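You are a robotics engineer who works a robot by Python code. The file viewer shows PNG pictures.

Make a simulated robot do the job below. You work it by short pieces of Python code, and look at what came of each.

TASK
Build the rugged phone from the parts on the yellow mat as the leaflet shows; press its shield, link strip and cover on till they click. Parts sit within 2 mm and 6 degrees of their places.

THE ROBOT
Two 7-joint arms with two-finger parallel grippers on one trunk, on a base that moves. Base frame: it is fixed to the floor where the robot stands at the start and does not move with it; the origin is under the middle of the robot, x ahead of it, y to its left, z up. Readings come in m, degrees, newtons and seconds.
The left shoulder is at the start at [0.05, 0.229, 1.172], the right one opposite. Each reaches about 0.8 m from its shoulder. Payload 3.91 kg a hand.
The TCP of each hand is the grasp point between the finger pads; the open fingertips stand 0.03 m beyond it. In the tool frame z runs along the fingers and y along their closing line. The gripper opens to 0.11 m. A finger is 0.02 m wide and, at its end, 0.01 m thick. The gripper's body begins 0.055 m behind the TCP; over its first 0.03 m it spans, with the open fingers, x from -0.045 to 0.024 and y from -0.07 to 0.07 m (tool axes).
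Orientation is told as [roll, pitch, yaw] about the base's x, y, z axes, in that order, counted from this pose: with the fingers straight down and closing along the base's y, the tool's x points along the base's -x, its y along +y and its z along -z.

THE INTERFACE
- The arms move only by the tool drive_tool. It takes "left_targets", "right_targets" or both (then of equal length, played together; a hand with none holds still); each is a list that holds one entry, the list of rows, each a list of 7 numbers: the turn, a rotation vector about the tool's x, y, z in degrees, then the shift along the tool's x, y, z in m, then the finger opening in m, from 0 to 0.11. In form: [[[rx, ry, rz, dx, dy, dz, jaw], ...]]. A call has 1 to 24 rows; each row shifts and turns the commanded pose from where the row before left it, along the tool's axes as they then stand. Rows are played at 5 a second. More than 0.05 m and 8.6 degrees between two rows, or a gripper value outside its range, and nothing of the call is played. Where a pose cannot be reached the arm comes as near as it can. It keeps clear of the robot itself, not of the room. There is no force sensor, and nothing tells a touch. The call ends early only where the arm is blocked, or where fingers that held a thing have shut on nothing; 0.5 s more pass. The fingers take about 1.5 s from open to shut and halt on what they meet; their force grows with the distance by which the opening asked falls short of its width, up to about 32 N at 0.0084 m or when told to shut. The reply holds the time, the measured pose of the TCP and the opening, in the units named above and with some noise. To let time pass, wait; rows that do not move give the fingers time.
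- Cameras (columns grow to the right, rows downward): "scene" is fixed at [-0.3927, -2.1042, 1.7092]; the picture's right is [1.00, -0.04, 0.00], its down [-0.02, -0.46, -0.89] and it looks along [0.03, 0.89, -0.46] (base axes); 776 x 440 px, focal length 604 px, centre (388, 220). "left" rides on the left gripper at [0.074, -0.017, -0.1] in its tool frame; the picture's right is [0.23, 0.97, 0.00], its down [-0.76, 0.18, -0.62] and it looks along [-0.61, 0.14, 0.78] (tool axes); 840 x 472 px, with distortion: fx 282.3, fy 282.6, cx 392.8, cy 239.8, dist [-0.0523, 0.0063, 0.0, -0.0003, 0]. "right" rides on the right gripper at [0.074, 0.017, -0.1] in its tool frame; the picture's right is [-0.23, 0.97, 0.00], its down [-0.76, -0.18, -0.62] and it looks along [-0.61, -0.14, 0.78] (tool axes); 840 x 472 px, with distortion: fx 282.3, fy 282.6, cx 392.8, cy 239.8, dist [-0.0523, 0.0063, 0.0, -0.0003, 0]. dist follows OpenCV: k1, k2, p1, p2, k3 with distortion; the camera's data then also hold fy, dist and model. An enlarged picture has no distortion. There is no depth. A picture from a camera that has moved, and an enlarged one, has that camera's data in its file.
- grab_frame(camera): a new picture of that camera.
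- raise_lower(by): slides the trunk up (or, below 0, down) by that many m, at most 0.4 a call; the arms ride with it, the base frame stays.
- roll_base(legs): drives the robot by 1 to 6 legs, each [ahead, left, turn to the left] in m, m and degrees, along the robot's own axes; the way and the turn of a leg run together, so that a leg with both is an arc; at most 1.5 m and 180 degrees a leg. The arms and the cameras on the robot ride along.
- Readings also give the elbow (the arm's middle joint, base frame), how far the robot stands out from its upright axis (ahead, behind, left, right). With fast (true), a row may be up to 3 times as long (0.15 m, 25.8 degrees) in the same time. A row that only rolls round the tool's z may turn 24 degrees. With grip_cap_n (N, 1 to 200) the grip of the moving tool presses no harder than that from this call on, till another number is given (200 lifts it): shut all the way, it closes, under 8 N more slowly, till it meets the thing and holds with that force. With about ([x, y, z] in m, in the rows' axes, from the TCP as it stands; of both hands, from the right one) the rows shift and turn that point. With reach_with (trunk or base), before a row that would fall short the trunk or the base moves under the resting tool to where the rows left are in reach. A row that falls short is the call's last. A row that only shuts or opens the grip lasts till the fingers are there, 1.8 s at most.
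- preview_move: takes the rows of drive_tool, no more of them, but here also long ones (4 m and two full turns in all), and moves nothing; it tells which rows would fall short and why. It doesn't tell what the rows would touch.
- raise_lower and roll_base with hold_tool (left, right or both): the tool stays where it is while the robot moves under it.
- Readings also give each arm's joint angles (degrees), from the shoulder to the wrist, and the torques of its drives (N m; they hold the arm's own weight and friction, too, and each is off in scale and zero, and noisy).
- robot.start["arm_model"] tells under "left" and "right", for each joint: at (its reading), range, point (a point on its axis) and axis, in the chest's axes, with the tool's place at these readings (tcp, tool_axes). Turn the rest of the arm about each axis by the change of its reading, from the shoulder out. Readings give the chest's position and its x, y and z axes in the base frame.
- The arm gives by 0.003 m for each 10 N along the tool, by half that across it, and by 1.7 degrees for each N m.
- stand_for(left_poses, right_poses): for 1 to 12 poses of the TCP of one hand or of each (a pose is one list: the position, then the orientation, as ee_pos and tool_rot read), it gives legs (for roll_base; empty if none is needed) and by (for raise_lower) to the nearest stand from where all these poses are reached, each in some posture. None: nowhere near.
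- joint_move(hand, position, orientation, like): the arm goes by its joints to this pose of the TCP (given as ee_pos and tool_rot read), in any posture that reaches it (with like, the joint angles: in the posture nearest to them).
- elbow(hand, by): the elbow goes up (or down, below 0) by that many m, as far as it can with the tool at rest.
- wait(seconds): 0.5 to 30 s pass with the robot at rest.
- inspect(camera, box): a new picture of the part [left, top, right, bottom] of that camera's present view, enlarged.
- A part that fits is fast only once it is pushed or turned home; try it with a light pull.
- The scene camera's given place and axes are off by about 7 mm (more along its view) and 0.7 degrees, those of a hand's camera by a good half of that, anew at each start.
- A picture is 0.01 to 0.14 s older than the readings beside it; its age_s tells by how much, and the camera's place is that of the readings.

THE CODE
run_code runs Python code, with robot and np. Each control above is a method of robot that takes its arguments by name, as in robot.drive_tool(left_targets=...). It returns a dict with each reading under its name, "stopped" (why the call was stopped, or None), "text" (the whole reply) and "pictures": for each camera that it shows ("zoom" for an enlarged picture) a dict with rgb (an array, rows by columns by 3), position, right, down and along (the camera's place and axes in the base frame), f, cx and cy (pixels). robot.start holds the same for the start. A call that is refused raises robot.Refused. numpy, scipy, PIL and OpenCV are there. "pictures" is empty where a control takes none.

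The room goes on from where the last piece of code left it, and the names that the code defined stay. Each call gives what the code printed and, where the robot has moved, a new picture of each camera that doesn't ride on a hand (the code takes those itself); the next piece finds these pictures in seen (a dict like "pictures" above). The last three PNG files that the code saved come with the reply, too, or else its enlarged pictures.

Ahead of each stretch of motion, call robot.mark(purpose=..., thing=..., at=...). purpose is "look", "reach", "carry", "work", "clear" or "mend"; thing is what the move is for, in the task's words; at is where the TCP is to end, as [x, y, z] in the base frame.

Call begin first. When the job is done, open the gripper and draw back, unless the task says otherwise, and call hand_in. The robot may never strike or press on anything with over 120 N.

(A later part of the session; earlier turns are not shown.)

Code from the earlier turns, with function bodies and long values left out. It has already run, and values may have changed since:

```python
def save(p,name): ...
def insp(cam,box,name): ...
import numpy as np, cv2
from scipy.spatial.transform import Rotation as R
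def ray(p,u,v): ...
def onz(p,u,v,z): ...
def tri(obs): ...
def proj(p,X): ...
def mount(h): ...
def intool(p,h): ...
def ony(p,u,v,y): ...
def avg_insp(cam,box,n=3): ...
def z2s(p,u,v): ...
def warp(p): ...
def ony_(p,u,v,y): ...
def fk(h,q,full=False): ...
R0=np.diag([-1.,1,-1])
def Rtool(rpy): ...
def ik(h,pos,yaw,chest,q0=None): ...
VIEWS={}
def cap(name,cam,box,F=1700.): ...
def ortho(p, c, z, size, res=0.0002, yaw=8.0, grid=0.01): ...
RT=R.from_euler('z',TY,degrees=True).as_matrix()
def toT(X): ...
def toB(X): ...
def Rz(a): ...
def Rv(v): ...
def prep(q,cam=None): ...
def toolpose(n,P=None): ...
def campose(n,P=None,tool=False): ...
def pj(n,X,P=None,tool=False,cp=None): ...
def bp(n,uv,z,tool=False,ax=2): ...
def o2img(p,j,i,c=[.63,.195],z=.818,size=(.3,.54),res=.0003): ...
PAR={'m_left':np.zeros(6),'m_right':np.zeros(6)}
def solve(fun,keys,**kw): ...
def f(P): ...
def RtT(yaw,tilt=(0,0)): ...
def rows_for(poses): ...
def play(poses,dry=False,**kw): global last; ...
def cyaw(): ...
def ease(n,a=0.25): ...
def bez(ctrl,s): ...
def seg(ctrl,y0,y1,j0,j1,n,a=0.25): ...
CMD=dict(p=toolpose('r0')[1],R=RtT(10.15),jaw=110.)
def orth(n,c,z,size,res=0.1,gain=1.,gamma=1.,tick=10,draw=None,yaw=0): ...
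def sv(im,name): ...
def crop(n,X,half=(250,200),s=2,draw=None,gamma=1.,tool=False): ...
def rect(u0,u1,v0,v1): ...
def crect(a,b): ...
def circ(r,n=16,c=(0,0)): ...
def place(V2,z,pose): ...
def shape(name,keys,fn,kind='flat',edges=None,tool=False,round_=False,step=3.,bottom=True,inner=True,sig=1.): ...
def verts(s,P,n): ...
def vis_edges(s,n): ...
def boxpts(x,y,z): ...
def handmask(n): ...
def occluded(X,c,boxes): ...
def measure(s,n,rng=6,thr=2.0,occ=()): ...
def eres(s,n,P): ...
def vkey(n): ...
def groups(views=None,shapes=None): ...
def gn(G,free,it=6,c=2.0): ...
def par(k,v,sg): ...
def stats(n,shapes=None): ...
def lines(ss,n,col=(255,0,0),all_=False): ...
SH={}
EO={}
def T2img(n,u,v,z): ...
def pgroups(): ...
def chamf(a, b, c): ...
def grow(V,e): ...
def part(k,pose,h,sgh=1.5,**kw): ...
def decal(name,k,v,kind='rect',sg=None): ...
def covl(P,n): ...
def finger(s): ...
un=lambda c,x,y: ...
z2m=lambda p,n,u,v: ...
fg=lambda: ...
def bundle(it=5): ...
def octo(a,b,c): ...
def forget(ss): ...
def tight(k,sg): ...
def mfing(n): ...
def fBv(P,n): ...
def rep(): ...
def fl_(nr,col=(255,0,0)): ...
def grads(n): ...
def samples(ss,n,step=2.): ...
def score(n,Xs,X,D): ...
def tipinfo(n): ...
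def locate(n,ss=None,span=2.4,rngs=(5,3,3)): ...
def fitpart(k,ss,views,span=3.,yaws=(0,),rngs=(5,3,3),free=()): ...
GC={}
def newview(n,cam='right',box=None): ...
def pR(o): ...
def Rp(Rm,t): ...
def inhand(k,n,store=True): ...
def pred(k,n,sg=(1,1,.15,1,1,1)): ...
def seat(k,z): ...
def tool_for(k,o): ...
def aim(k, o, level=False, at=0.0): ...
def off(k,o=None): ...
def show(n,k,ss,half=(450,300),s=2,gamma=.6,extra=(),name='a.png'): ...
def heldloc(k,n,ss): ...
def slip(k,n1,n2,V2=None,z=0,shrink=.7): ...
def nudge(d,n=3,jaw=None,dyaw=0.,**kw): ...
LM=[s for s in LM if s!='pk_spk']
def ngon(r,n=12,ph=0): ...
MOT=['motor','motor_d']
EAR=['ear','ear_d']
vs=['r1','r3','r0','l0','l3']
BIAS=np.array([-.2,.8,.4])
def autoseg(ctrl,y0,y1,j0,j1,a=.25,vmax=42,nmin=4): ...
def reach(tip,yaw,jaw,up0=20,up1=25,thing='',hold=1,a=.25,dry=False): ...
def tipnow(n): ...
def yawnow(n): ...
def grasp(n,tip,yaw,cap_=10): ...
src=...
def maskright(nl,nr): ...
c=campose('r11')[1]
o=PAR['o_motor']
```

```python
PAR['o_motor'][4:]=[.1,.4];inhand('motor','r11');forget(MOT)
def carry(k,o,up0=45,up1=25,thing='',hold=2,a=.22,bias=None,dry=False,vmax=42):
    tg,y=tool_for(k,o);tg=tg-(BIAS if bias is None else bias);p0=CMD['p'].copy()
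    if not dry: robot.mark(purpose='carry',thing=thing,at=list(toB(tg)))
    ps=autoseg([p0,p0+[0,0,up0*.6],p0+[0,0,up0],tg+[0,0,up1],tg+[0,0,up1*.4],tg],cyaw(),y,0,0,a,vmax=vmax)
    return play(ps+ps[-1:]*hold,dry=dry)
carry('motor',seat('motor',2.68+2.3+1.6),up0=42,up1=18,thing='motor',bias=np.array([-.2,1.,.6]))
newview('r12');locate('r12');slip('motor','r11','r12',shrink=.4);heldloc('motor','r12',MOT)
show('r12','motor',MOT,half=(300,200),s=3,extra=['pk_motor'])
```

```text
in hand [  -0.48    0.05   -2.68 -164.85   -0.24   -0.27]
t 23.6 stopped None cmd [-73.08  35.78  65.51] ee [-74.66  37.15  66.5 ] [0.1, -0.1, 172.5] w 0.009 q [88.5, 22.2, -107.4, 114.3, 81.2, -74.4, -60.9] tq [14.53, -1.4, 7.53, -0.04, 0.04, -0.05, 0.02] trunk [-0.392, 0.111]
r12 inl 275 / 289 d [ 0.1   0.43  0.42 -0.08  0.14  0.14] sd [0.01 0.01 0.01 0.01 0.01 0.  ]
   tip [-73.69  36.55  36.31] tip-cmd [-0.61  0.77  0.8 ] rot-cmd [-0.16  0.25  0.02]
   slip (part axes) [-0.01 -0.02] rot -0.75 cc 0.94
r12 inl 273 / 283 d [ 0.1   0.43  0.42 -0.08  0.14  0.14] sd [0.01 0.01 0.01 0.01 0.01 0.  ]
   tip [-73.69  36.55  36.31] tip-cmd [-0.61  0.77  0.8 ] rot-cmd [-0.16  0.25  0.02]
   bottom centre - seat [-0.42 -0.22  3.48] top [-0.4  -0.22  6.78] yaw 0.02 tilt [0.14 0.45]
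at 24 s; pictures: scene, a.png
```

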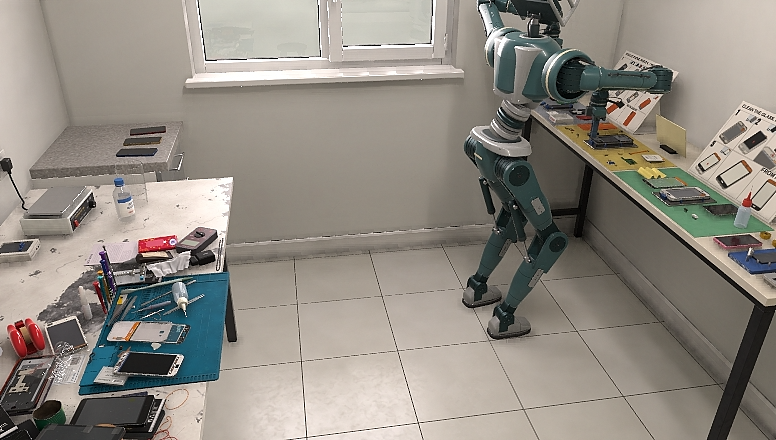

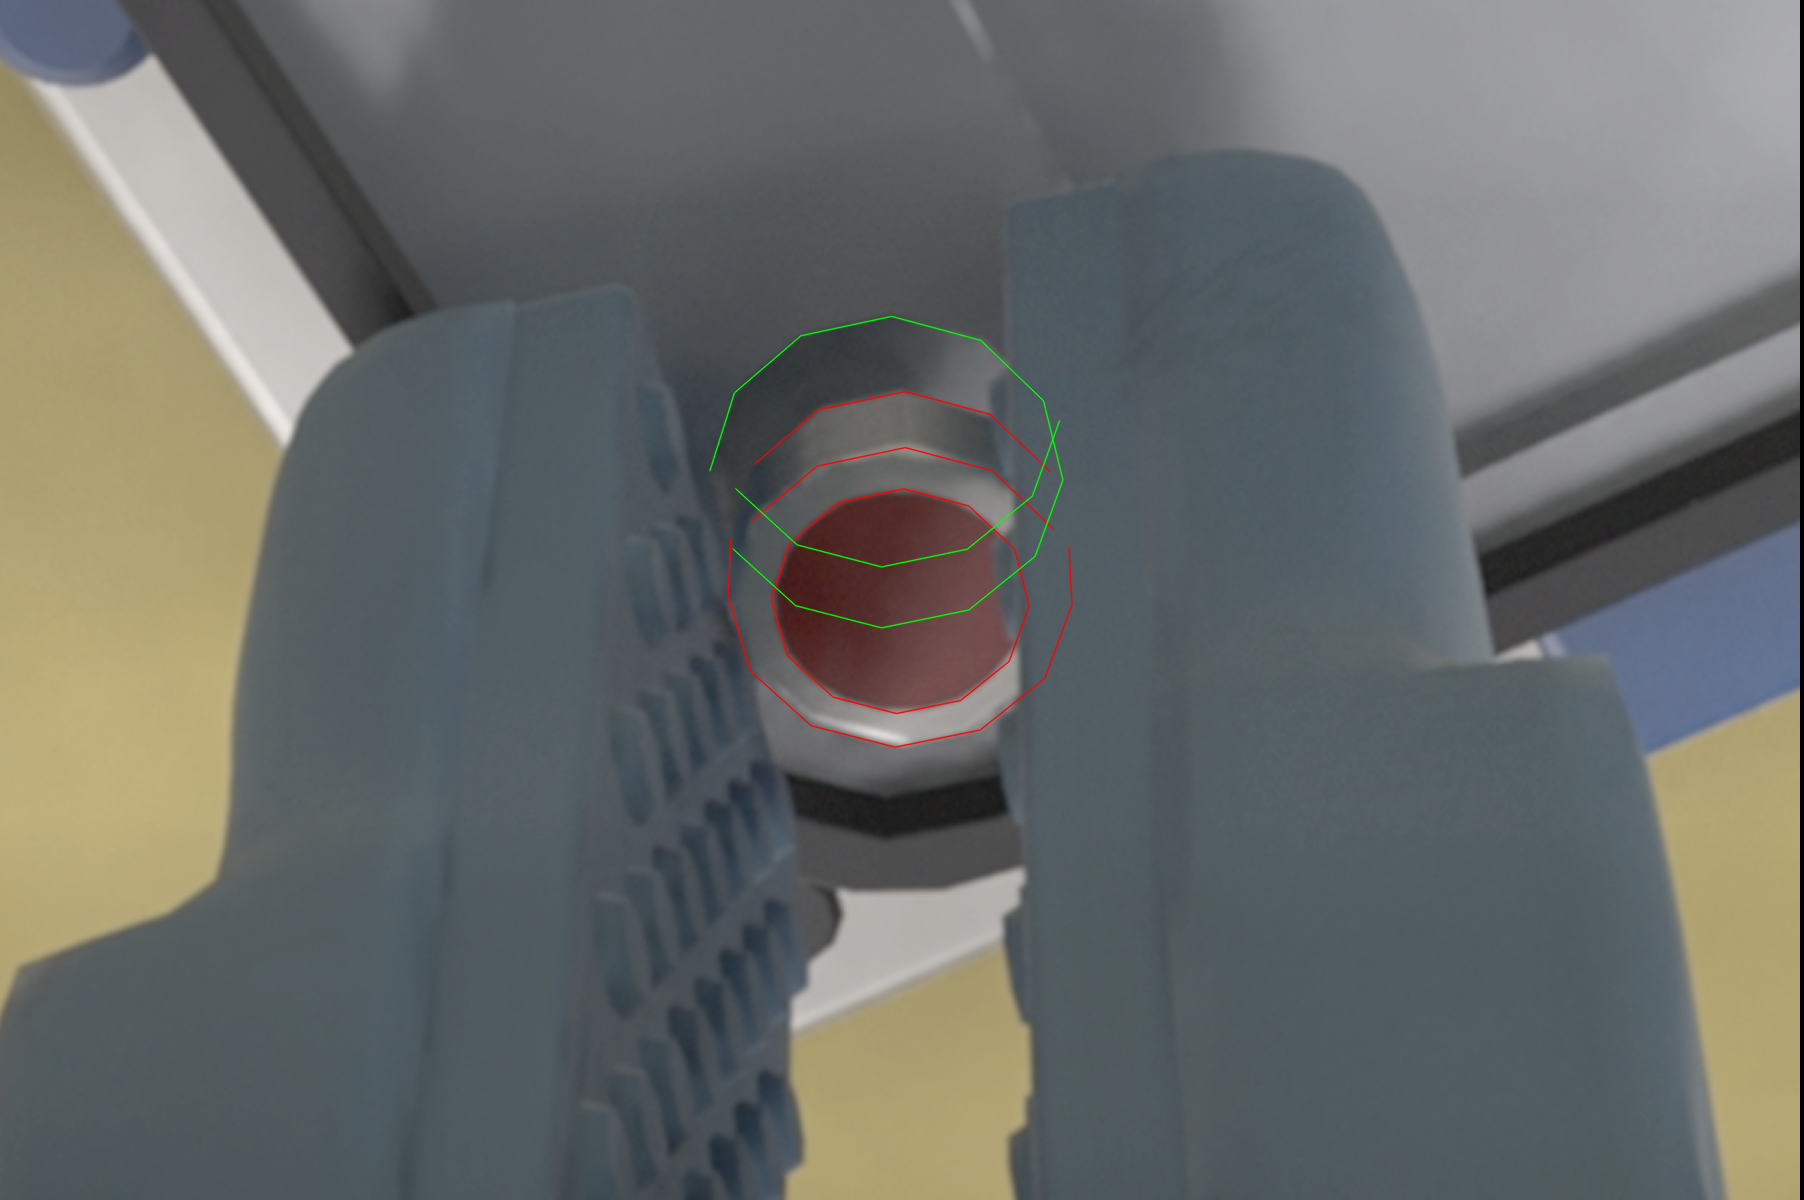

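```python
nudge([0.05,0.02,-1.55],2)
newview('r13');locate('r13');slip('motor','r12','r13',shrink=.4);heldloc('motor','r13',MOT)
newview('l13','left');maskright('l13','r13');locate('l13',span=.5)
sv([crop('l13',PAR['o_motor'][:3],(80,80),5,gamma=.6,draw=lines(MOT,'l13')+fl_('r13',(0,255,0))),crop('r13',PAR['o_motor'][:3],(110,100),4,gamma=.6,draw=lines(MOT,'r13')+lines(['pk_motor'],'r13',(0,255,0)))],'a.png')
```

```text
t 24.5 stopped None cmd [-73.03  35.8   63.96] ee [-72.41  38.05  65.5 ] [0.0, -0.1, 172.5] w 0.009 q [88.3, 22.3, -107.5, 114.0, 81.1, -74.3, -61.1] tq [14.24, -0.65, 6.92, -0.09, 0.04, 0.06, 0.0] trunk [-0.392, 0.111]
r13 inl 278 / 291 d [ 0.11 -0.14 -0.64 -0.04  0.1  -0.09] sd [0.01 0.01 0.01 0.01 0.01 0.  ]
   tip [-72.74  36.5   34.87] tip-cmd [0.29 0.69 0.91] rot-cmd [-0.14  0.25  0.02]
   slip (part axes) [-0.  0.] rot 0.2 cc 0.99
r13 inl 273 / 281 d [ 0.11 -0.13 -0.64 -0.04  0.1  -0.09] sd [0.01 0.01 0.01 0.01 0.01 0.  ]
   tip [-72.74  36.5   34.87] tip-cmd [0.29 0.69 0.91] rot-cmd [-0.14  0.25  0.02]
   bottom centre - seat [ 0.53 -0.27  2.04] top [ 0.55 -0.28  5.34] yaw 0.02 tilt [0.16 0.45]
l13 inl 325 / 392 d [-0.64  0.15  0.02  0.01  0.07  0.04] sd [0.06 0.06 0.1  0.01 0.01 0.01]
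at 25 s; pictures: scene, a.png
```

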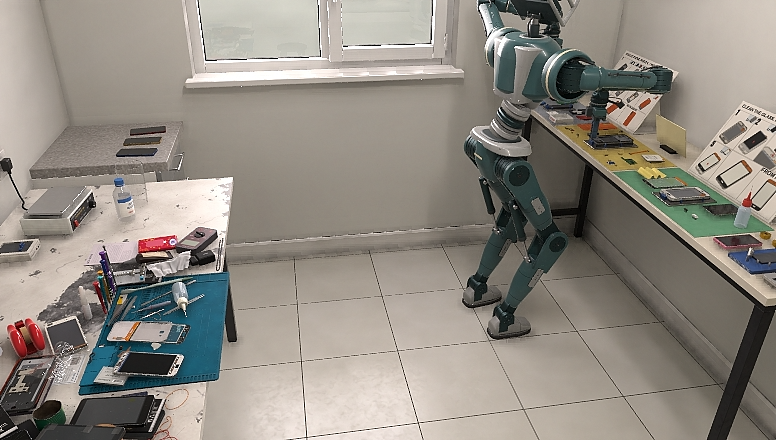

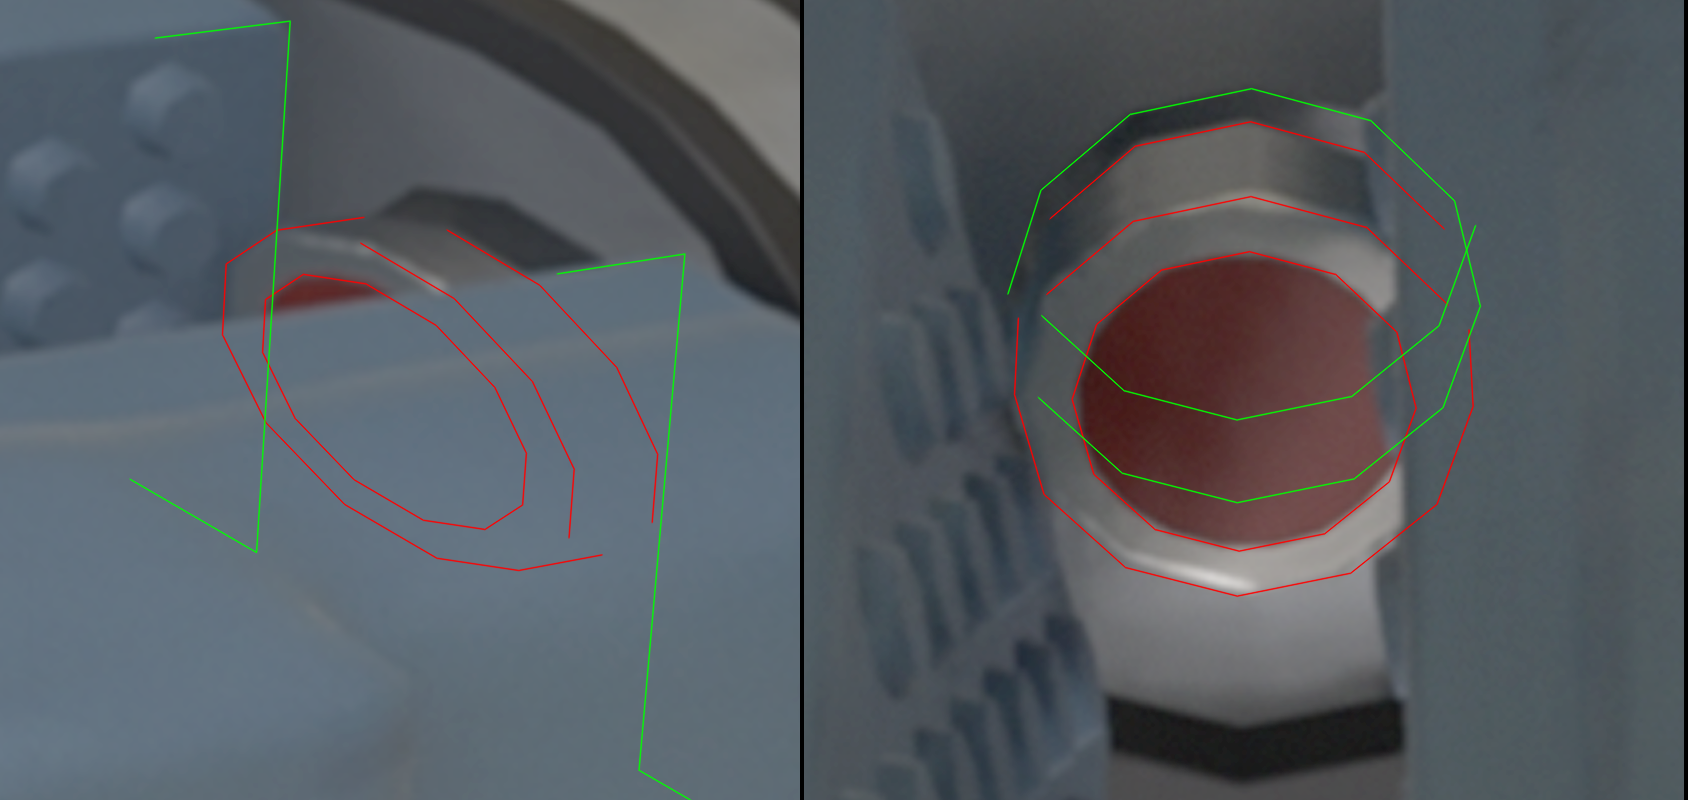

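```python
nudge([-.5,.25,-.2],1)
newview('r14');locate('r14');heldloc('motor','r14',MOT);None
```

```text
t 24.8 stopped None cmd [-73.53  36.05  63.76] ee [-72.41  38.05  65.5 ] [0.0, -0.1, 172.5] w 0.009 q [88.3, 22.3, -107.5, 114.0, 81.1, -74.3, -61.1] tq [14.29, -0.58, 6.77, 0.01, 0.04, 0.05, 0.0] trunk [-0.392, 0.111]
r14 inl 277 / 291 d [ 0.11 -0.14 -0.64 -0.04  0.1  -0.09] sd [0.01 0.01 0.01 0.01 0.01 0.  ]
   tip [-72.74  36.5   34.87] tip-cmd [0.79 0.44 1.11] rot-cmd [-0.13  0.25  0.02]
r14 inl 273 / 281 d [ 0.11 -0.14 -0.64 -0.04  0.1  -0.09] sd [0.01 0.01 0.01 0.01 0.01 0.  ]
   tip [-72.74  36.5   34.87] tip-cmd [0.79 0.44 1.11] rot-cmd [-0.13  0.25  0.02]
   bottom centre - seat [ 0.53 -0.27  2.05] top [ 0.55 -0.28  5.35] yaw 0.02 tilt [0.17 0.45]
at 25 s; pictures: scene, 577_zoom.png, 578_zoom.png, 579_zoom.png
```

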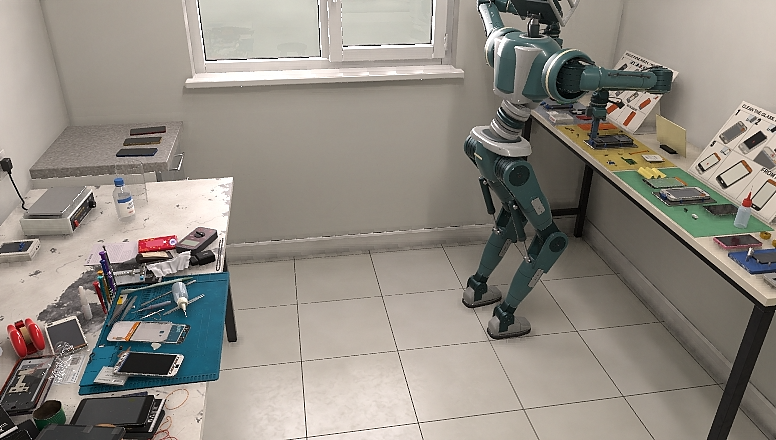

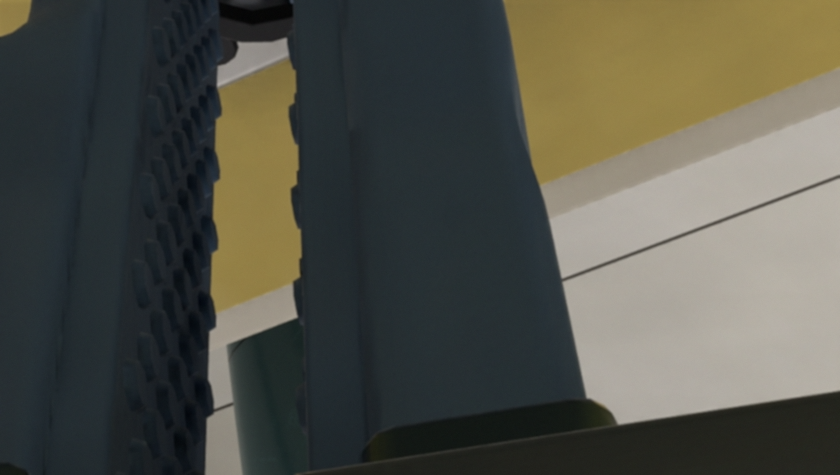

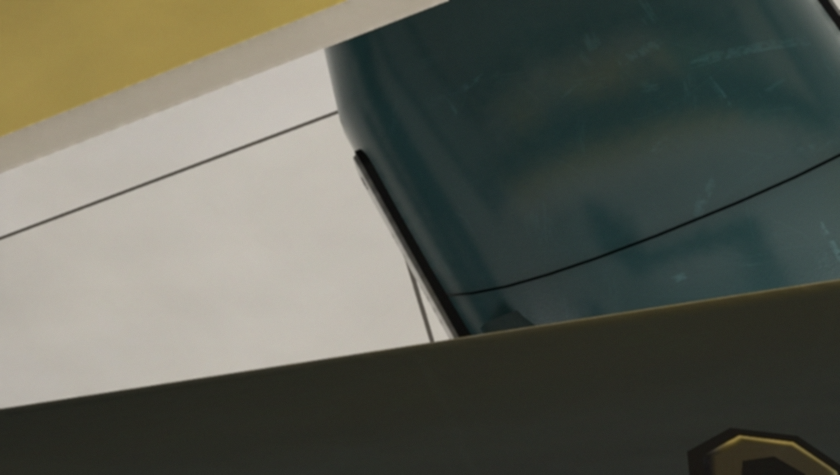

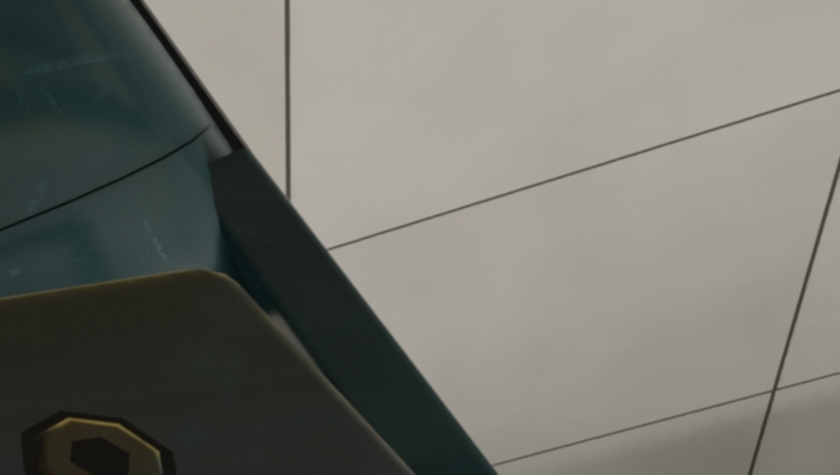

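```python
nudge([0,0,0],2)
for k in list(EO):
    if k[1]=='r14':EO.pop(k)
newview('r14');GC.clear();locate('r14');heldloc('motor','r14',MOT)
show('r14','motor',MOT,half=(110,100),s=3,extra=['pk_motor'])
```

```text
t 25.3 stopped None cmd [-73.53  36.05  63.76] ee [-72.41  38.05  65.5 ] [0.0, -0.1, 172.5] w 0.009 q [88.3, 22.3, -107.5, 114.0, 81.1, -74.2, -61.1] tq [14.05, -0.73, 6.82, -0.11, 0.07, 0.02, 0.0] trunk [-0.392, 0.111]
r14 inl 278 / 291 d [ 0.11 -0.1  -0.63 -0.03  0.1  -0.09] sd [0.01 0.01 0.01 0.01 0.01 0.  ]
   tip [-72.74  36.5   34.87] tip-cmd [0.79 0.44 1.12] rot-cmd [-0.13  0.25  0.02]
r14 inl 274 / 281 d [ 0.11 -0.1  -0.63 -0.03  0.1  -0.09] sd [0.01 0.01 0.01 0.01 0.01 0.  ]
   tip [-72.74  36.5   34.87] tip-cmd [0.79 0.44 1.11] rot-cmd [-0.13  0.25  0.02]
   bottom centre - seat [ 0.53 -0.27  2.05] top [ 0.55 -0.28  5.35] yaw 0.02 tilt [0.17 0.45]
at 25 s; pictures: scene, a.png
```

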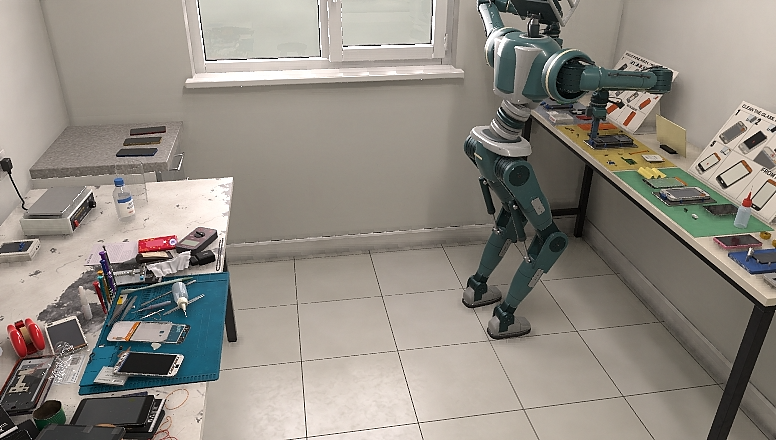

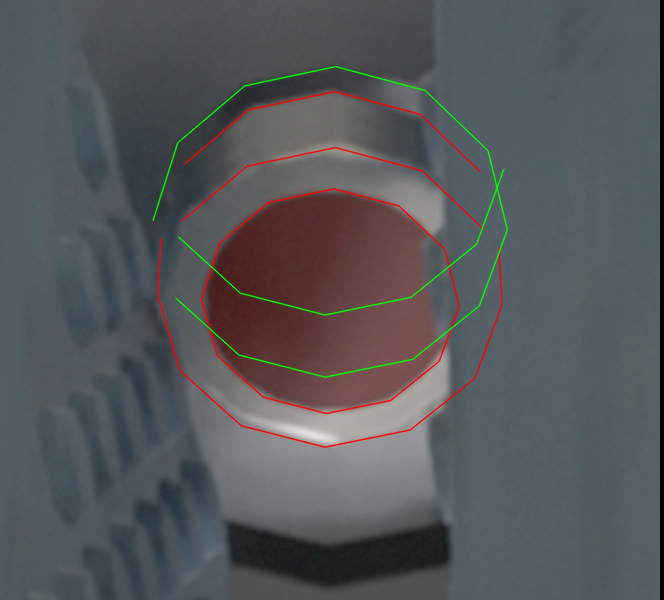

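```python
Rm=Rz(1.3)@CMD['R'];play([(CMD['p'],Rm,0)]*2)
newview('r15');locate('r15');heldloc('motor','r15',MOT)
show('r15','motor',MOT,half=(110,100),s=3,extra=['pk_motor'])
```

```text
t 25.9 stopped None cmd [-73.53  36.05  63.76] ee [-74.12  36.67  64.9 ] [0.1, 0.0, 173.8] w 0.009 q [88.3, 22.2, -107.5, 114.2, 81.0, -74.2, -62.3] tq [13.67, -0.16, 6.5, -0.43, -0.02, 0.14, -0.04] trunk [-0.392, 0.111]
r15 inl 249 / 285 d [ 0.88  0.26  0.19 -0.01  0.22 -0.04] sd [0.01 0.01 0.01 0.01 0.01 0.01]
   tip [-73.32  36.46  34.96] tip-cmd [0.21 0.41 1.2 ] rot-cmd [-0.08  0.29 -0.06]
r15 inl 248 / 278 d [ 0.88  0.26  0.19 -0.01  0.22 -0.04] sd [0.01 0.01 0.01 0.01 0.01 0.01]
   tip [-73.32  36.46  34.96] tip-cmd [0.21 0.41 1.2 ] rot-cmd [-0.08  0.29 -0.06]
   bottom centre - seat [-0.05 -0.32  2.13] top [-0.03 -0.33  5.43] yaw 1.24 tilt [0.21 0.5 ]
at 26 s; pictures: scene, a.png
```

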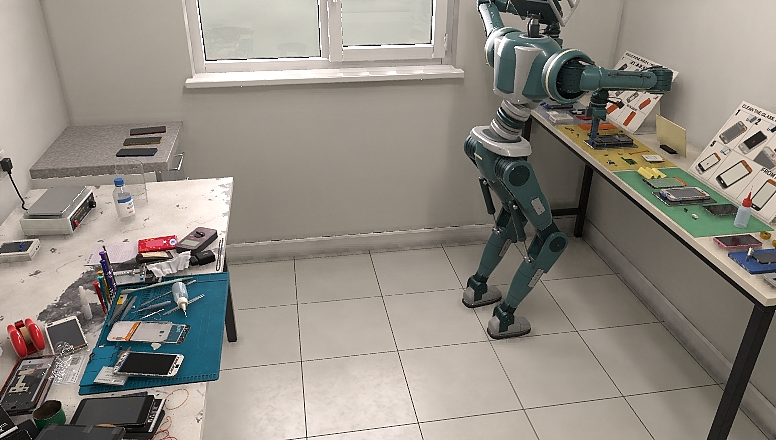

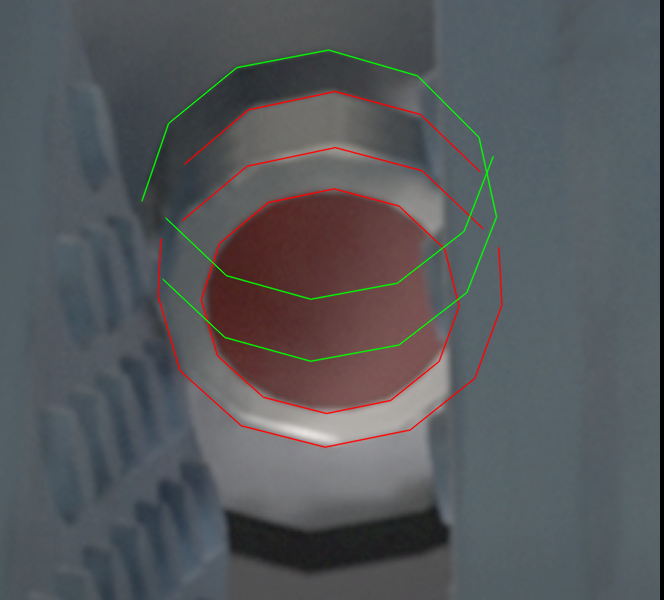

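```python
PHS=[s for s in LM if s[:3] in('pk_','tp_','rim')];FIX=[s for s in LM if s not in PHS]
for n in('r12','r13','r15'):
    print(locate(n,FIX,span=0));print(locate(n,PHS,span=0));pred('motor',n);off('motor')
p=insp('scene',[578,122,618,146],'a.png')
```

```text
r12 inl 64 / 66 d [-0.01  0.41  0.39 -0.08  0.06  0.13] sd [0.03 0.03 0.02 0.01 0.02 0.01]
   tip [-73.76  36.53  36.28] tip-cmd [-0.68  0.74  0.77] rot-cmd [-0.16  0.17  0.01]
{'sNR': (12, 12), 'mat': (16, 16), 'bar': (8, 8), 'pB': (18, 20), 'covl': (10, 10)}
r12 inl 209 / 217 d [ 0.1   0.43  0.41 -0.07  0.13  0.13] sd [0.02 0.02 0.02 0.03 0.02 0.01]
   tip [-73.69  36.56  36.3 ] tip-cmd [-0.61  0.77  0.79] rot-cmd [-0.15  0.24  0.01]
{'pk_blue': (15, 17), 'pk_motor': (3, 4), 'pk_bat': (109, 109), 'rimI': (25, 29), 'rimO': (28, 29), 'tp_spk': (29, 29)}
   bottom centre - seat [-0.42 -0.21  3.48] top [-0.4  -0.22  6.78] yaw 0.01 tilt [0.15 0.45]
r13 inl 62 / 66 d [ 0.02 -0.15 -0.66 -0.04  0.02 -0.09] sd [0.03 0.03 0.02 0.01 0.02 0.01]
   tip [-72.79  36.48  34.85] tip-cmd [0.24 0.68 0.89] rot-cmd [-0.15  0.18  0.02]
{'sNR': (11, 12), 'mat': (16, 16), 'bar': (7, 8), 'pB': (18, 20), 'covl': (10, 10)}
r13 inl 209 / 215 d [ 0.11 -0.13 -0.64 -0.04  0.1  -0.09] sd [0.02 0.02 0.02 0.03 0.02 0.01]
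   tip [-72.74  36.5   34.86] tip-cmd [0.29 0.7  0.9 ] rot-cmd [-0.15  0.25  0.02]
{'pk_blue': (15, 17), 'pk_bat': (111, 111), 'rimI': (25, 29), 'rimO': (29, 29), 'tp_spk': (29, 29)}
   bottom centre - seat [ 0.53 -0.27  2.04] top [ 0.55 -0.28  5.34] yaw 0.02 tilt [0.15 0.45]
r15 inl 61 / 63 d [ 0.43  0.28  0.07 -0.04  0.07  0.03] sd [0.03 0.03 0.02 0.01 0.02 0.01]
   tip [-73.69  36.46  34.84] tip-cmd [-0.16  0.41  1.08] rot-cmd [-0.12  0.14  0.01]
{'sNR': (12, 12), 'mat': (16, 16), 'bar': (7, 7), 'pB': (18, 20), 'covl': (8, 8)}
r15 inl 210 / 214 d [ 0.81  0.26  0.1  -0.02  0.14 -0.02] sd [0.02 0.02 0.02 0.03 0.02 0.01]
   tip [-73.35  36.45  34.88] tip-cmd [0.19 0.39 1.12] rot-cmd [-0.1   0.21 -0.05]
{'pk_blue': (15, 17), 'pk_motor': (3, 3), 'pk_bat': (109, 109), 'rimI': (26, 28), 'rimO': (28, 28), 'tp_spk': (29, 29)}
   bottom centre - seat [-0.08 -0.33  2.05] top [-0.06 -0.34  5.35] yaw 1.25 tilt [0.2  0.42]
at 26 s; pictures: a.png
```

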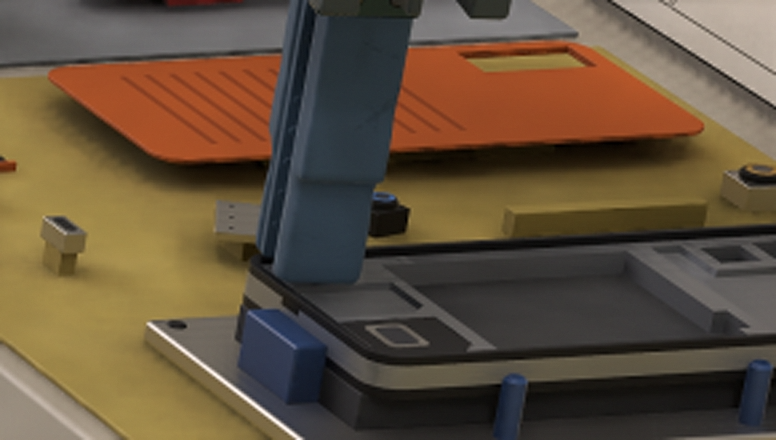

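```python
Rm=Rz(-1.3)@CMD['R'];play([(CMD['p']+[0,0,.7],Rm,0)]*3)
def loc2(n,span=2.4):
    locate(n,FIX,span=span);a=tipnow(n);locate(n,PHS,span=.72);print('   frame shift',a-tipnow(n))
newview('r16');loc2('r16');slip('motor','r13','r16',shrink=.4);pred('motor','r16');off('motor')
show('r16','motor',MOT,half=(110,100),s=3,extra=['pk_motor'])
```

```text
t 26.5 stopped None cmd [-73.53  36.05  64.46] ee [-74.22  36.69  64.9 ] [0.2, 0.1, 172.6] w 0.009 q [88.2, 22.3, -107.4, 114.2, 81.0, -74.3, -61.0] tq [14.31, -0.19, 7.53, -0.19, 0.02, -0.07, -0.02] trunk [-0.392, 0.111]
r16 inl 62 / 64 d [-0.03 -0.16 -0.06 -0.01  0.04  0.04] sd [0.03 0.03 0.02 0.01 0.02 0.01]
   tip [-73.82  36.51  34.89] tip-cmd [-0.29  0.45  0.43] rot-cmd [-0.1   0.18  0.05]
r16 inl 211 / 222 d [ 0.34 -0.17 -0.04 -0.02  0.12 -0.01] sd [0.02 0.02 0.02 0.03 0.02 0.01]
   tip [-73.49  36.49  34.91] tip-cmd [0.04 0.44 0.45] rot-cmd [-0.1   0.25 -0.  ]
   frame shift [-0.33  0.02 -0.02]
   slip (part axes) [ 0. -0.] rot -0.29 cc 1.0
   bottom centre - seat [-0.22 -0.28  2.09] top [-0.19 -0.29  5.39] yaw -0.0 tilt [0.2  0.45]
at 27 s; pictures: scene, a.png
```

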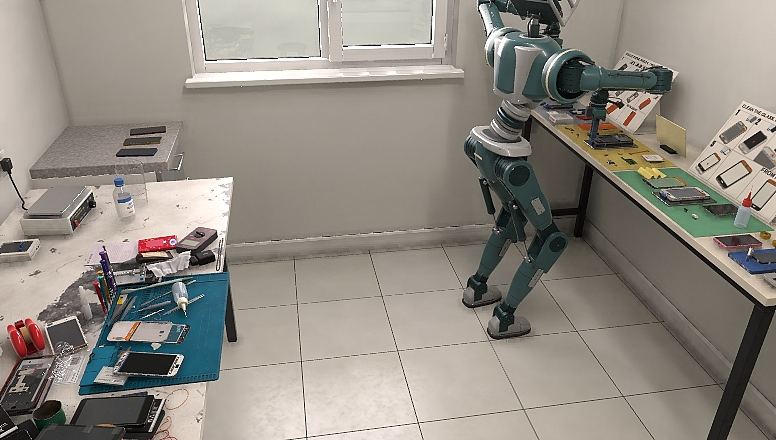

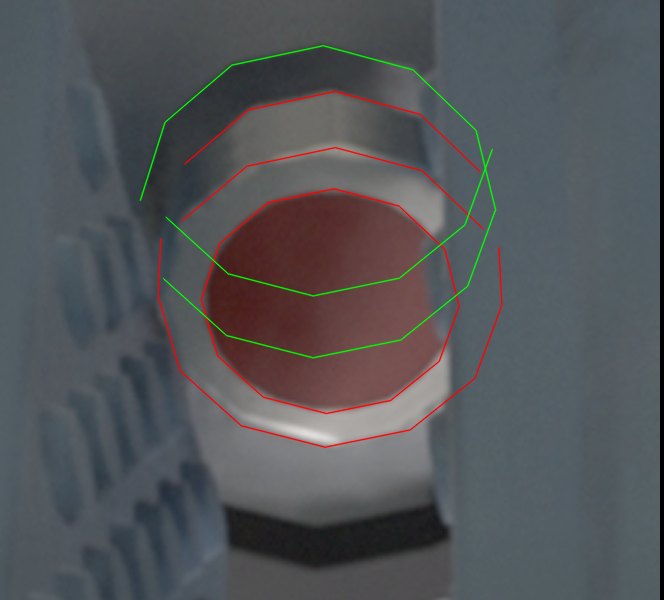

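```python
Rm=Rz(1.)@CMD['R'];play([(CMD['p']+[.22,.26,.3],Rm,0)]*3)
newview('r17');loc2('r17');pred('motor','r17');off('motor')
show('r17','motor',MOT,half=(110,100),s=3,extra=['pk_motor'])
```

```text
t 27.2 stopped None cmd [-73.31  36.31  64.76] ee [-73.2   36.74  64.9 ] [0.1, -0.1, 173.7] w 0.009 q [88.4, 22.1, -107.3, 114.1, 81.2, -74.4, -62.0] tq [14.96, -1.2, 7.44, 0.04, 0.0, 0.0, 0.02] trunk [-0.392, 0.111]
r17 inl 64 / 66 d [-0.09  0.71  0.71 -0.1   0.13  0.05] sd [0.03 0.03 0.02 0.01 0.02 0.01]
   tip [-73.57  37.44  35.94] tip-cmd [-0.26  1.12  1.18] rot-cmd [-0.1   0.18  0.06]
r17 inl 209 / 221 d [ 0.26  0.49  0.73 -0.08  0.2   0.07] sd [0.02 0.02 0.02 0.03 0.02 0.01]
   tip [-73.26  37.22  35.96] tip-cmd [0.05 0.9  1.2 ] rot-cmd [-0.09  0.25  0.08]
   frame shift [-0.31  0.22 -0.02]
   bottom centre - seat [0.   0.44 3.13] top [0.03 0.43 6.43] yaw 1.08 tilt [0.2  0.45]
at 27 s; pictures: scene, a.png
```

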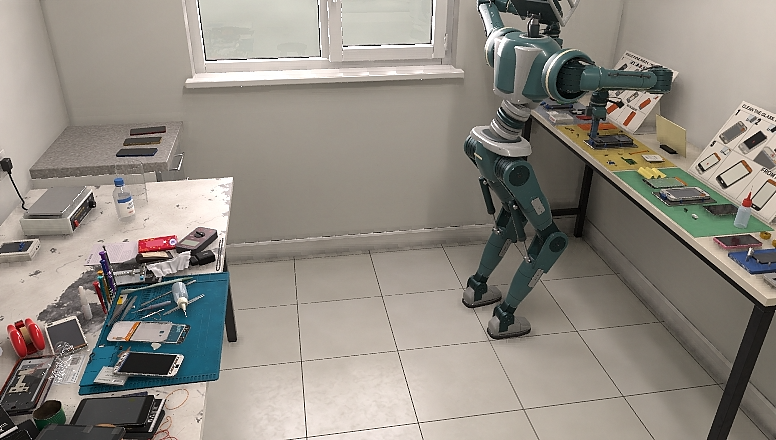

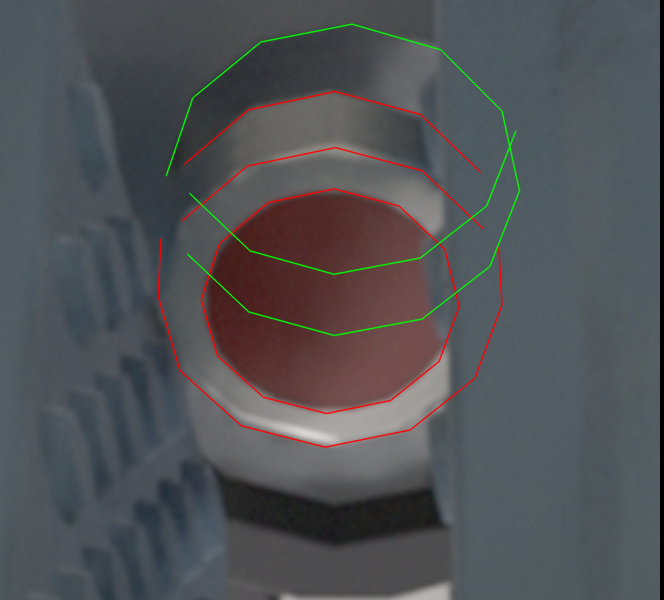

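```python
Rm=Rz(-1.)@CMD['R'];play([(CMD['p']+[0,-.3,-.65],Rm,0)]*3)
newview('r18');loc2('r18');pred('motor','r18');off('motor')
show('r18','motor',MOT,half=(110,100),s=3,extra=['pk_motor'])
```

```text
t 27.9 stopped None cmd [-73.31  36.01  64.11] ee [-73.51  37.39  65.6 ] [0.1, -0.1, 172.5] w 0.009 q [88.2, 22.3, -107.4, 114.2, 81.0, -74.3, -61.0] tq [14.52, -0.23, 7.5, -0.09, 0.03, -0.02, -0.04] trunk [-0.392, 0.111]
r18 inl 62 / 64 d [-0.19 -0.21 -0.68 -0.04  0.04  0.07] sd [0.03 0.03 0.02 0.01 0.02 0.01]
   tip [-73.87  36.54  34.93] tip-cmd [-0.56  0.53  0.83] rot-cmd [-0.1   0.18  0.05]
r18 inl 211 / 221 d [ 0.15 -0.43 -0.66 -0.04  0.11  0.1 ] sd [0.02 0.02 0.02 0.03 0.02 0.01]
   tip [-73.57  36.32  34.96] tip-cmd [-0.26  0.31  0.85] rot-cmd [-0.1   0.25  0.07]
   frame shift [-0.3   0.22 -0.02]
   bottom centre - seat [-0.3  -0.44  2.13] top [-0.27 -0.46  5.43] yaw 0.07 tilt [0.2  0.46]
at 28 s; pictures: scene, a.png
```

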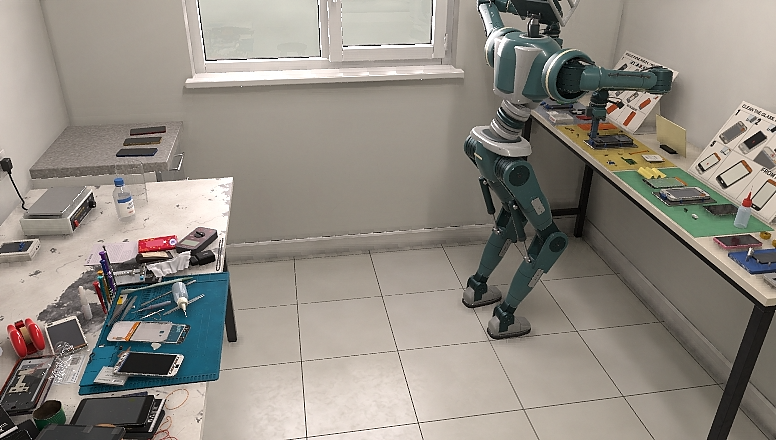

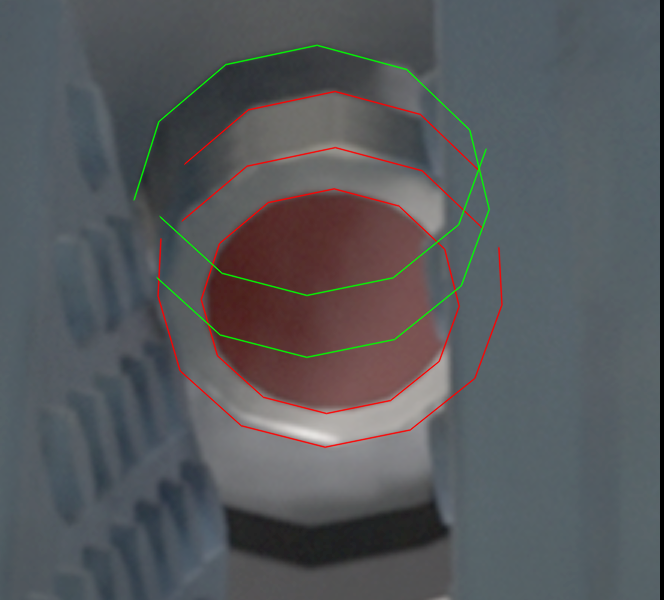

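```python
ns=['r1','r2','r3','r4','r5','r6','r7','r8','r9','r10','r11','r12','r13','r14','r15','r16','r17','r18']
import io,contextlib
def quiet(f,*a,**k):
    with contextlib.redirect_stdout(io.StringIO()): return f(*a,**k)
ACT={}
for n in ns:
    keep=PAR['v_'+n].copy()
    if int(n[1:])>=12: quiet(locate,n,FIX,span=0)
    Rt,t=toolpose(n);ACT[n]=(Rt,t);PAR['v_'+n]=keep
    c=VIEWS[n]['cmd'];e=R.from_matrix(RT@Rt@R0).as_euler('xyz',degrees=True);ec=R.from_matrix(RT@c['R']@R0).as_euler('xyz',degrees=True)
    print(n,toB(c['p'])*1000,toB(t)*1000,(toB(t)-toB(c['p']))*1000,ec[2].round(2),e)
sv(np.zeros((10,10,3),np.uint8),'a.png')
```

```text
r1 [630.08 230.36 965.  ] [629.84 229.94 966.18] [-0.24 -0.42  1.18] 50.0 [ 0.    0.17 49.87]
r2 [689.4  301.34 870.23] [688.11 301.96 869.73] [-1.29  0.62 -0.5 ] 97.6 [ 0.15  0.05 97.55]
r3 [689.4  301.34 870.23] [688.23 302.53 870.07] [-1.18  1.2  -0.16] 97.6 [ 0.18  0.04 97.47]
r4 [618.41 289.8  856.05] [617.98 290.4  856.97] [-0.44  0.6   0.92] 82.81 [ 0.12 -0.15 82.87]
r5 [618.24 289.57 854.95] [617.86 290.35 855.94] [-0.38  0.78  0.99] 82.81 [ 0.07 -0.14 82.89]
r6 [564.3  173.99 882.8 ] [563.68 174.05 883.17] [-0.62  0.06  0.37] -172.13 [  -0.05   -0.05 -172.07]
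r7 [564.51 174.39 879.43] [564.58 174.93 880.51] [0.07 0.54 1.08] -172.17 [  -0.06   -0.04 -172.05]
r8 [563.7  173.85 879.43] [563.84 174.76 879.86] [0.15 0.91 0.43] -172.17 [   0.02   -0.03 -172.08]
r9 [563.7  173.85 879.43] [563.69 174.83 879.89] [-0.    0.98  0.46] -172.17 [   0.07   -0.04 -172.06]
r10 [508.45 342.76 860.8 ] [507.8  343.98 861.78] [-0.65  1.22  0.98] 168.0 [  0.26  -0.13 167.96]
r11 [508.9  342.42 860.18] [508.54 343.88 861.1 ] [-0.36  1.46  0.91] 172.74 [  0.25  -0.14 172.51]
r12 [552.65 220.27 880.51] [551.95 221.   881.28] [-0.7   0.73  0.77] 172.51 [  0.2   -0.12 172.51]
r13 [552.7  220.29 878.96] [552.92 221.09 879.85] [0.22 0.79 0.89] 172.51 [  0.19  -0.13 172.52]
r14 [552.17 220.47 878.76] [552.91 221.08 879.85] [0.74 0.61 1.09] 172.51 [  0.18  -0.13 172.52]
r15 [552.17 220.47 878.76] [552.02 220.92 879.84] [-0.15  0.45  1.08] 173.81 [  0.15  -0.11 173.81]
r16 [552.17 220.47 879.46] [551.91 220.94 879.89] [-0.26  0.47  0.43] 172.51 [  0.14  -0.15 172.55]
r17 [552.35 220.76 879.76] [552.02 221.9  880.94] [-0.33  1.14  1.18] 173.51 [  0.14  -0.14 173.57]
r18 [552.39 220.46 879.11] [551.85 220.97 879.93] [-0.54  0.51  0.83] 172.51 [  0.14  -0.15 172.55]
at 28 s; pictures: a.png
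```

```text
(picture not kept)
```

```python
def lean(d,L): return Rv(np.degrees([d[1]/L,-d[0]/L,0]))
p=CMD['p']+[0,0,1.0];Rm=lean([.2,.44],29)@CMD['R']
play([(p,CMD['R'],0),(p,Rm,0),(p,Rm,0)])
newview('r19');loc2('r19');pred('motor','r19');off('motor');print(toB(toolpose('r19')[1])*1000)
show('r19','motor',MOT,half=(110,100),s=3,extra=['pk_motor'])
```

```text
t 28.7 stopped None cmd [-73.31  36.01  65.11] ee [-73.78  37.63  66.1 ] [-0.9, 0.3, 172.5] w 0.009 q [88.2, 22.8, -107.4, 115.1, 79.9, -73.7, -60.4] tq [15.28, -0.15, 7.72, 0.19, 0.08, -0.1, 0.02] trunk [-0.392, 0.111]
r19 inl 67 / 71 d [-0.26 -0.3  -0.49  0.04  0.1   0.05] sd [0.03 0.02 0.02 0.01 0.02 0.01]
   tip [-73.81  37.34  35.4 ] tip-cmd [-0.71  0.87  0.29] rot-cmd [-0.06 -0.05  0.06]
r19 inl 210 / 222 d [ 0.09 -0.5  -0.47  0.01  0.17  0.08] sd [0.02 0.02 0.02 0.03 0.02 0.01]
   tip [-73.51  37.13  35.42] tip-cmd [-0.4   0.66  0.31] rot-cmd [-0.08  0.02  0.09]
   frame shift [-0.31  0.21 -0.02]
   bottom centre - seat [-0.23  0.37  2.59] top [-0.24  0.31  5.89] yaw 0.09 tilt [ 1.09 -0.17]
[551.9  221.1  880.41]
at 29 s; pictures: scene, a.png
```

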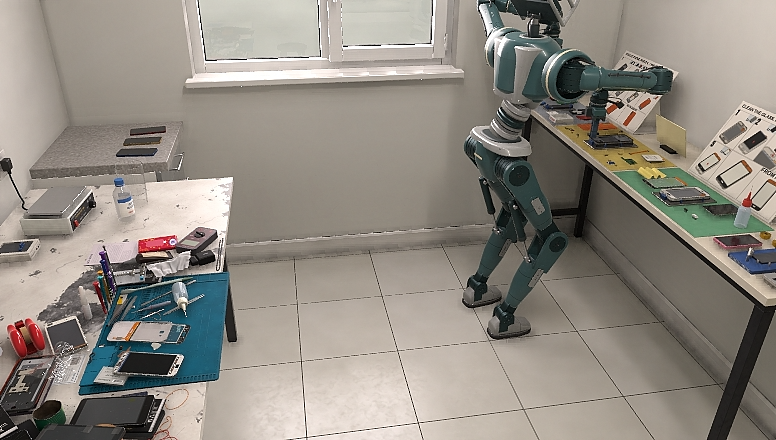

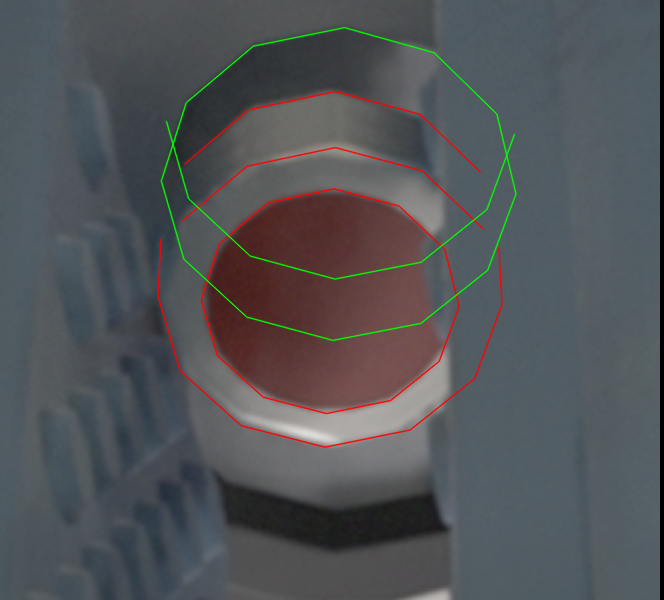

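```python
nudge([0,0,0],2)
newview('r20');loc2('r20');pred('motor','r20');off('motor');print(toB(toolpose('r20')[1])*1000)
for n in('r19','r20'):
    keep=PAR['v_'+n].copy();quiet(locate,n,FIX,span=0);ACT[n]=toolpose(n);PAR['v_'+n]=keep
for n in('r16','r17','r18','r19','r20'):
    Rt,t=ACT[n];print(n,toB(t)*1000,R.from_matrix(RT@Rt).as_quat()*1000,R.from_matrix(RT@Rt@R0).as_euler('xyz',degrees=True))
show('r20','motor',MOT,half=(110,100),s=2,extra=['pk_motor'])
```

```text
t 29.2 stopped None cmd [-73.31  36.01  65.11] ee [-73.36  37.78  65.7 ] [-0.9, 0.3, 172.5] w 0.009 q [88.2, 22.8, -107.4, 115.1, 79.9, -73.8, -60.4] tq [14.96, -0.71, 7.37, -0.07, 0.02, 0.0, 0.0] trunk [-0.392, 0.111]
r20 inl 66 / 70 d [-0.41 -0.55 -0.02  0.02  0.09  0.05] sd [0.03 0.02 0.02 0.01 0.02 0.01]
   tip [-73.68  37.04  35.85] tip-cmd [-0.58  0.57  0.74] rot-cmd [-0.08 -0.08  0.05]
r20 inl 212 / 225 d [-0.07 -0.77 -0.01  0.01  0.17  0.08] sd [0.02 0.02 0.02 0.03 0.02 0.01]
   tip [-73.39  36.82  35.86] tip-cmd [-0.28  0.35  0.75] rot-cmd [-0.1   0.    0.08]
   frame shift [-0.3   0.22 -0.01]
   bottom centre - seat [-0.11  0.06  3.03] top [-0.12 -0.    6.33] yaw 0.08 tilt [ 1.07 -0.19]
[552.06 220.82 880.86]
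r16 [551.91 220.94 879.89] [997.89 -64.96  -1.36   1.15] [  0.14  -0.15 172.55]
r17 [552.02 221.9  880.94] [998.42 -56.12  -1.32   1.19] [  0.14  -0.14 173.57]
r18 [551.85 220.97 879.93] [997.89 -64.94  -1.38   1.14] [  0.14  -0.15 172.55]
r19 [551.54 221.25 880.4 ] [997.86 -64.85   2.38  -7.73] [ -0.9    0.21 172.56]
r20 [551.7  220.98 880.85] [997.86 -64.91   2.61  -7.54] [ -0.88   0.24 172.55]
at 29 s; pictures: scene, a.png
```

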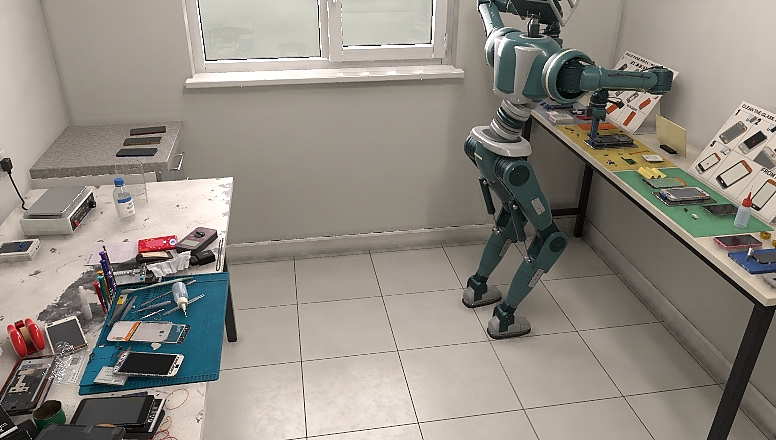

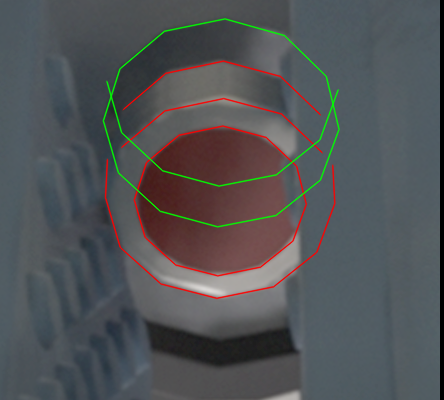

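```python
robot.mark(purpose='clear',thing='motor',at=list(toB(CMD['p'])))
play([(CMD['p'],CMD['R'],15)])
newview('r21');loc2('r21');newview('l21','left');maskright('l21','r21');locate('l21',PHS,span=.7)
par('o_motor',seat('motor',-.3),[2,2,2,0,5,5]);fitpart('motor',MOT[1:],['r21','l21'],span=1);off('motor')
sv([crop('r21',PAR['o_motor'][:3],(150,130),3,gamma=.5,draw=lines(MOT[1:],'r21')),crop('l21',PAR['o_motor'][:3],(80,80),5,gamma=.5,draw=lines(MOT[1:],'l21'))],'a.png')
```

```text
t 29.8 stopped None cmd [-73.31  36.01  65.11] ee [-73.36  37.78  65.7 ] [-0.9, 0.3, 172.5] w 0.0151 q [88.2, 22.8, -107.4, 115.1, 79.9, -73.8, -60.4] tq [14.6, -0.65, 7.41, -0.05, 0.01, 0.03, -0.01] trunk [-0.392, 0.111]
r21 inl 72 / 76 d [-0.39 -0.53 -0.01  0.01  0.11  0.06] sd [0.02 0.02 0.02 0.01 0.02 0.01]
   tip [-73.62  37.05  35.91] tip-cmd [-0.51  0.58  0.8 ] rot-cmd [-0.09 -0.06  0.05]
r21 inl 216 / 228 d [-0.09 -0.77 -0.02  0.02  0.17  0.08] sd [0.02 0.02 0.02 0.03 0.02 0.01]
   tip [-73.35  36.81  35.9 ] tip-cmd [-0.24  0.34  0.79] rot-cmd [-0.09  0.    0.08]
   frame shift [-0.27  0.24  0.01]
l21 inl 184 / 241 d [-0.05  0.11  0.23  0.    0.13  0.02] sd [0.2  0.14 0.25 0.02 0.03 0.02]
motor [-73.73  37.04  31.89  -0.34   0.26   0.92] sd [0.02 0.02 0.05 0.   0.66 0.6 ] [{'motor_d': (12, 12)}, {'motor_d': (4, 4)}] {}
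   bottom centre - seat [-0.03  0.19 -3.61] top [ 0.02  0.18 -0.31] yaw 0.0 tilt [0.26 0.92]
at 30 s; pictures: scene, a.png
```

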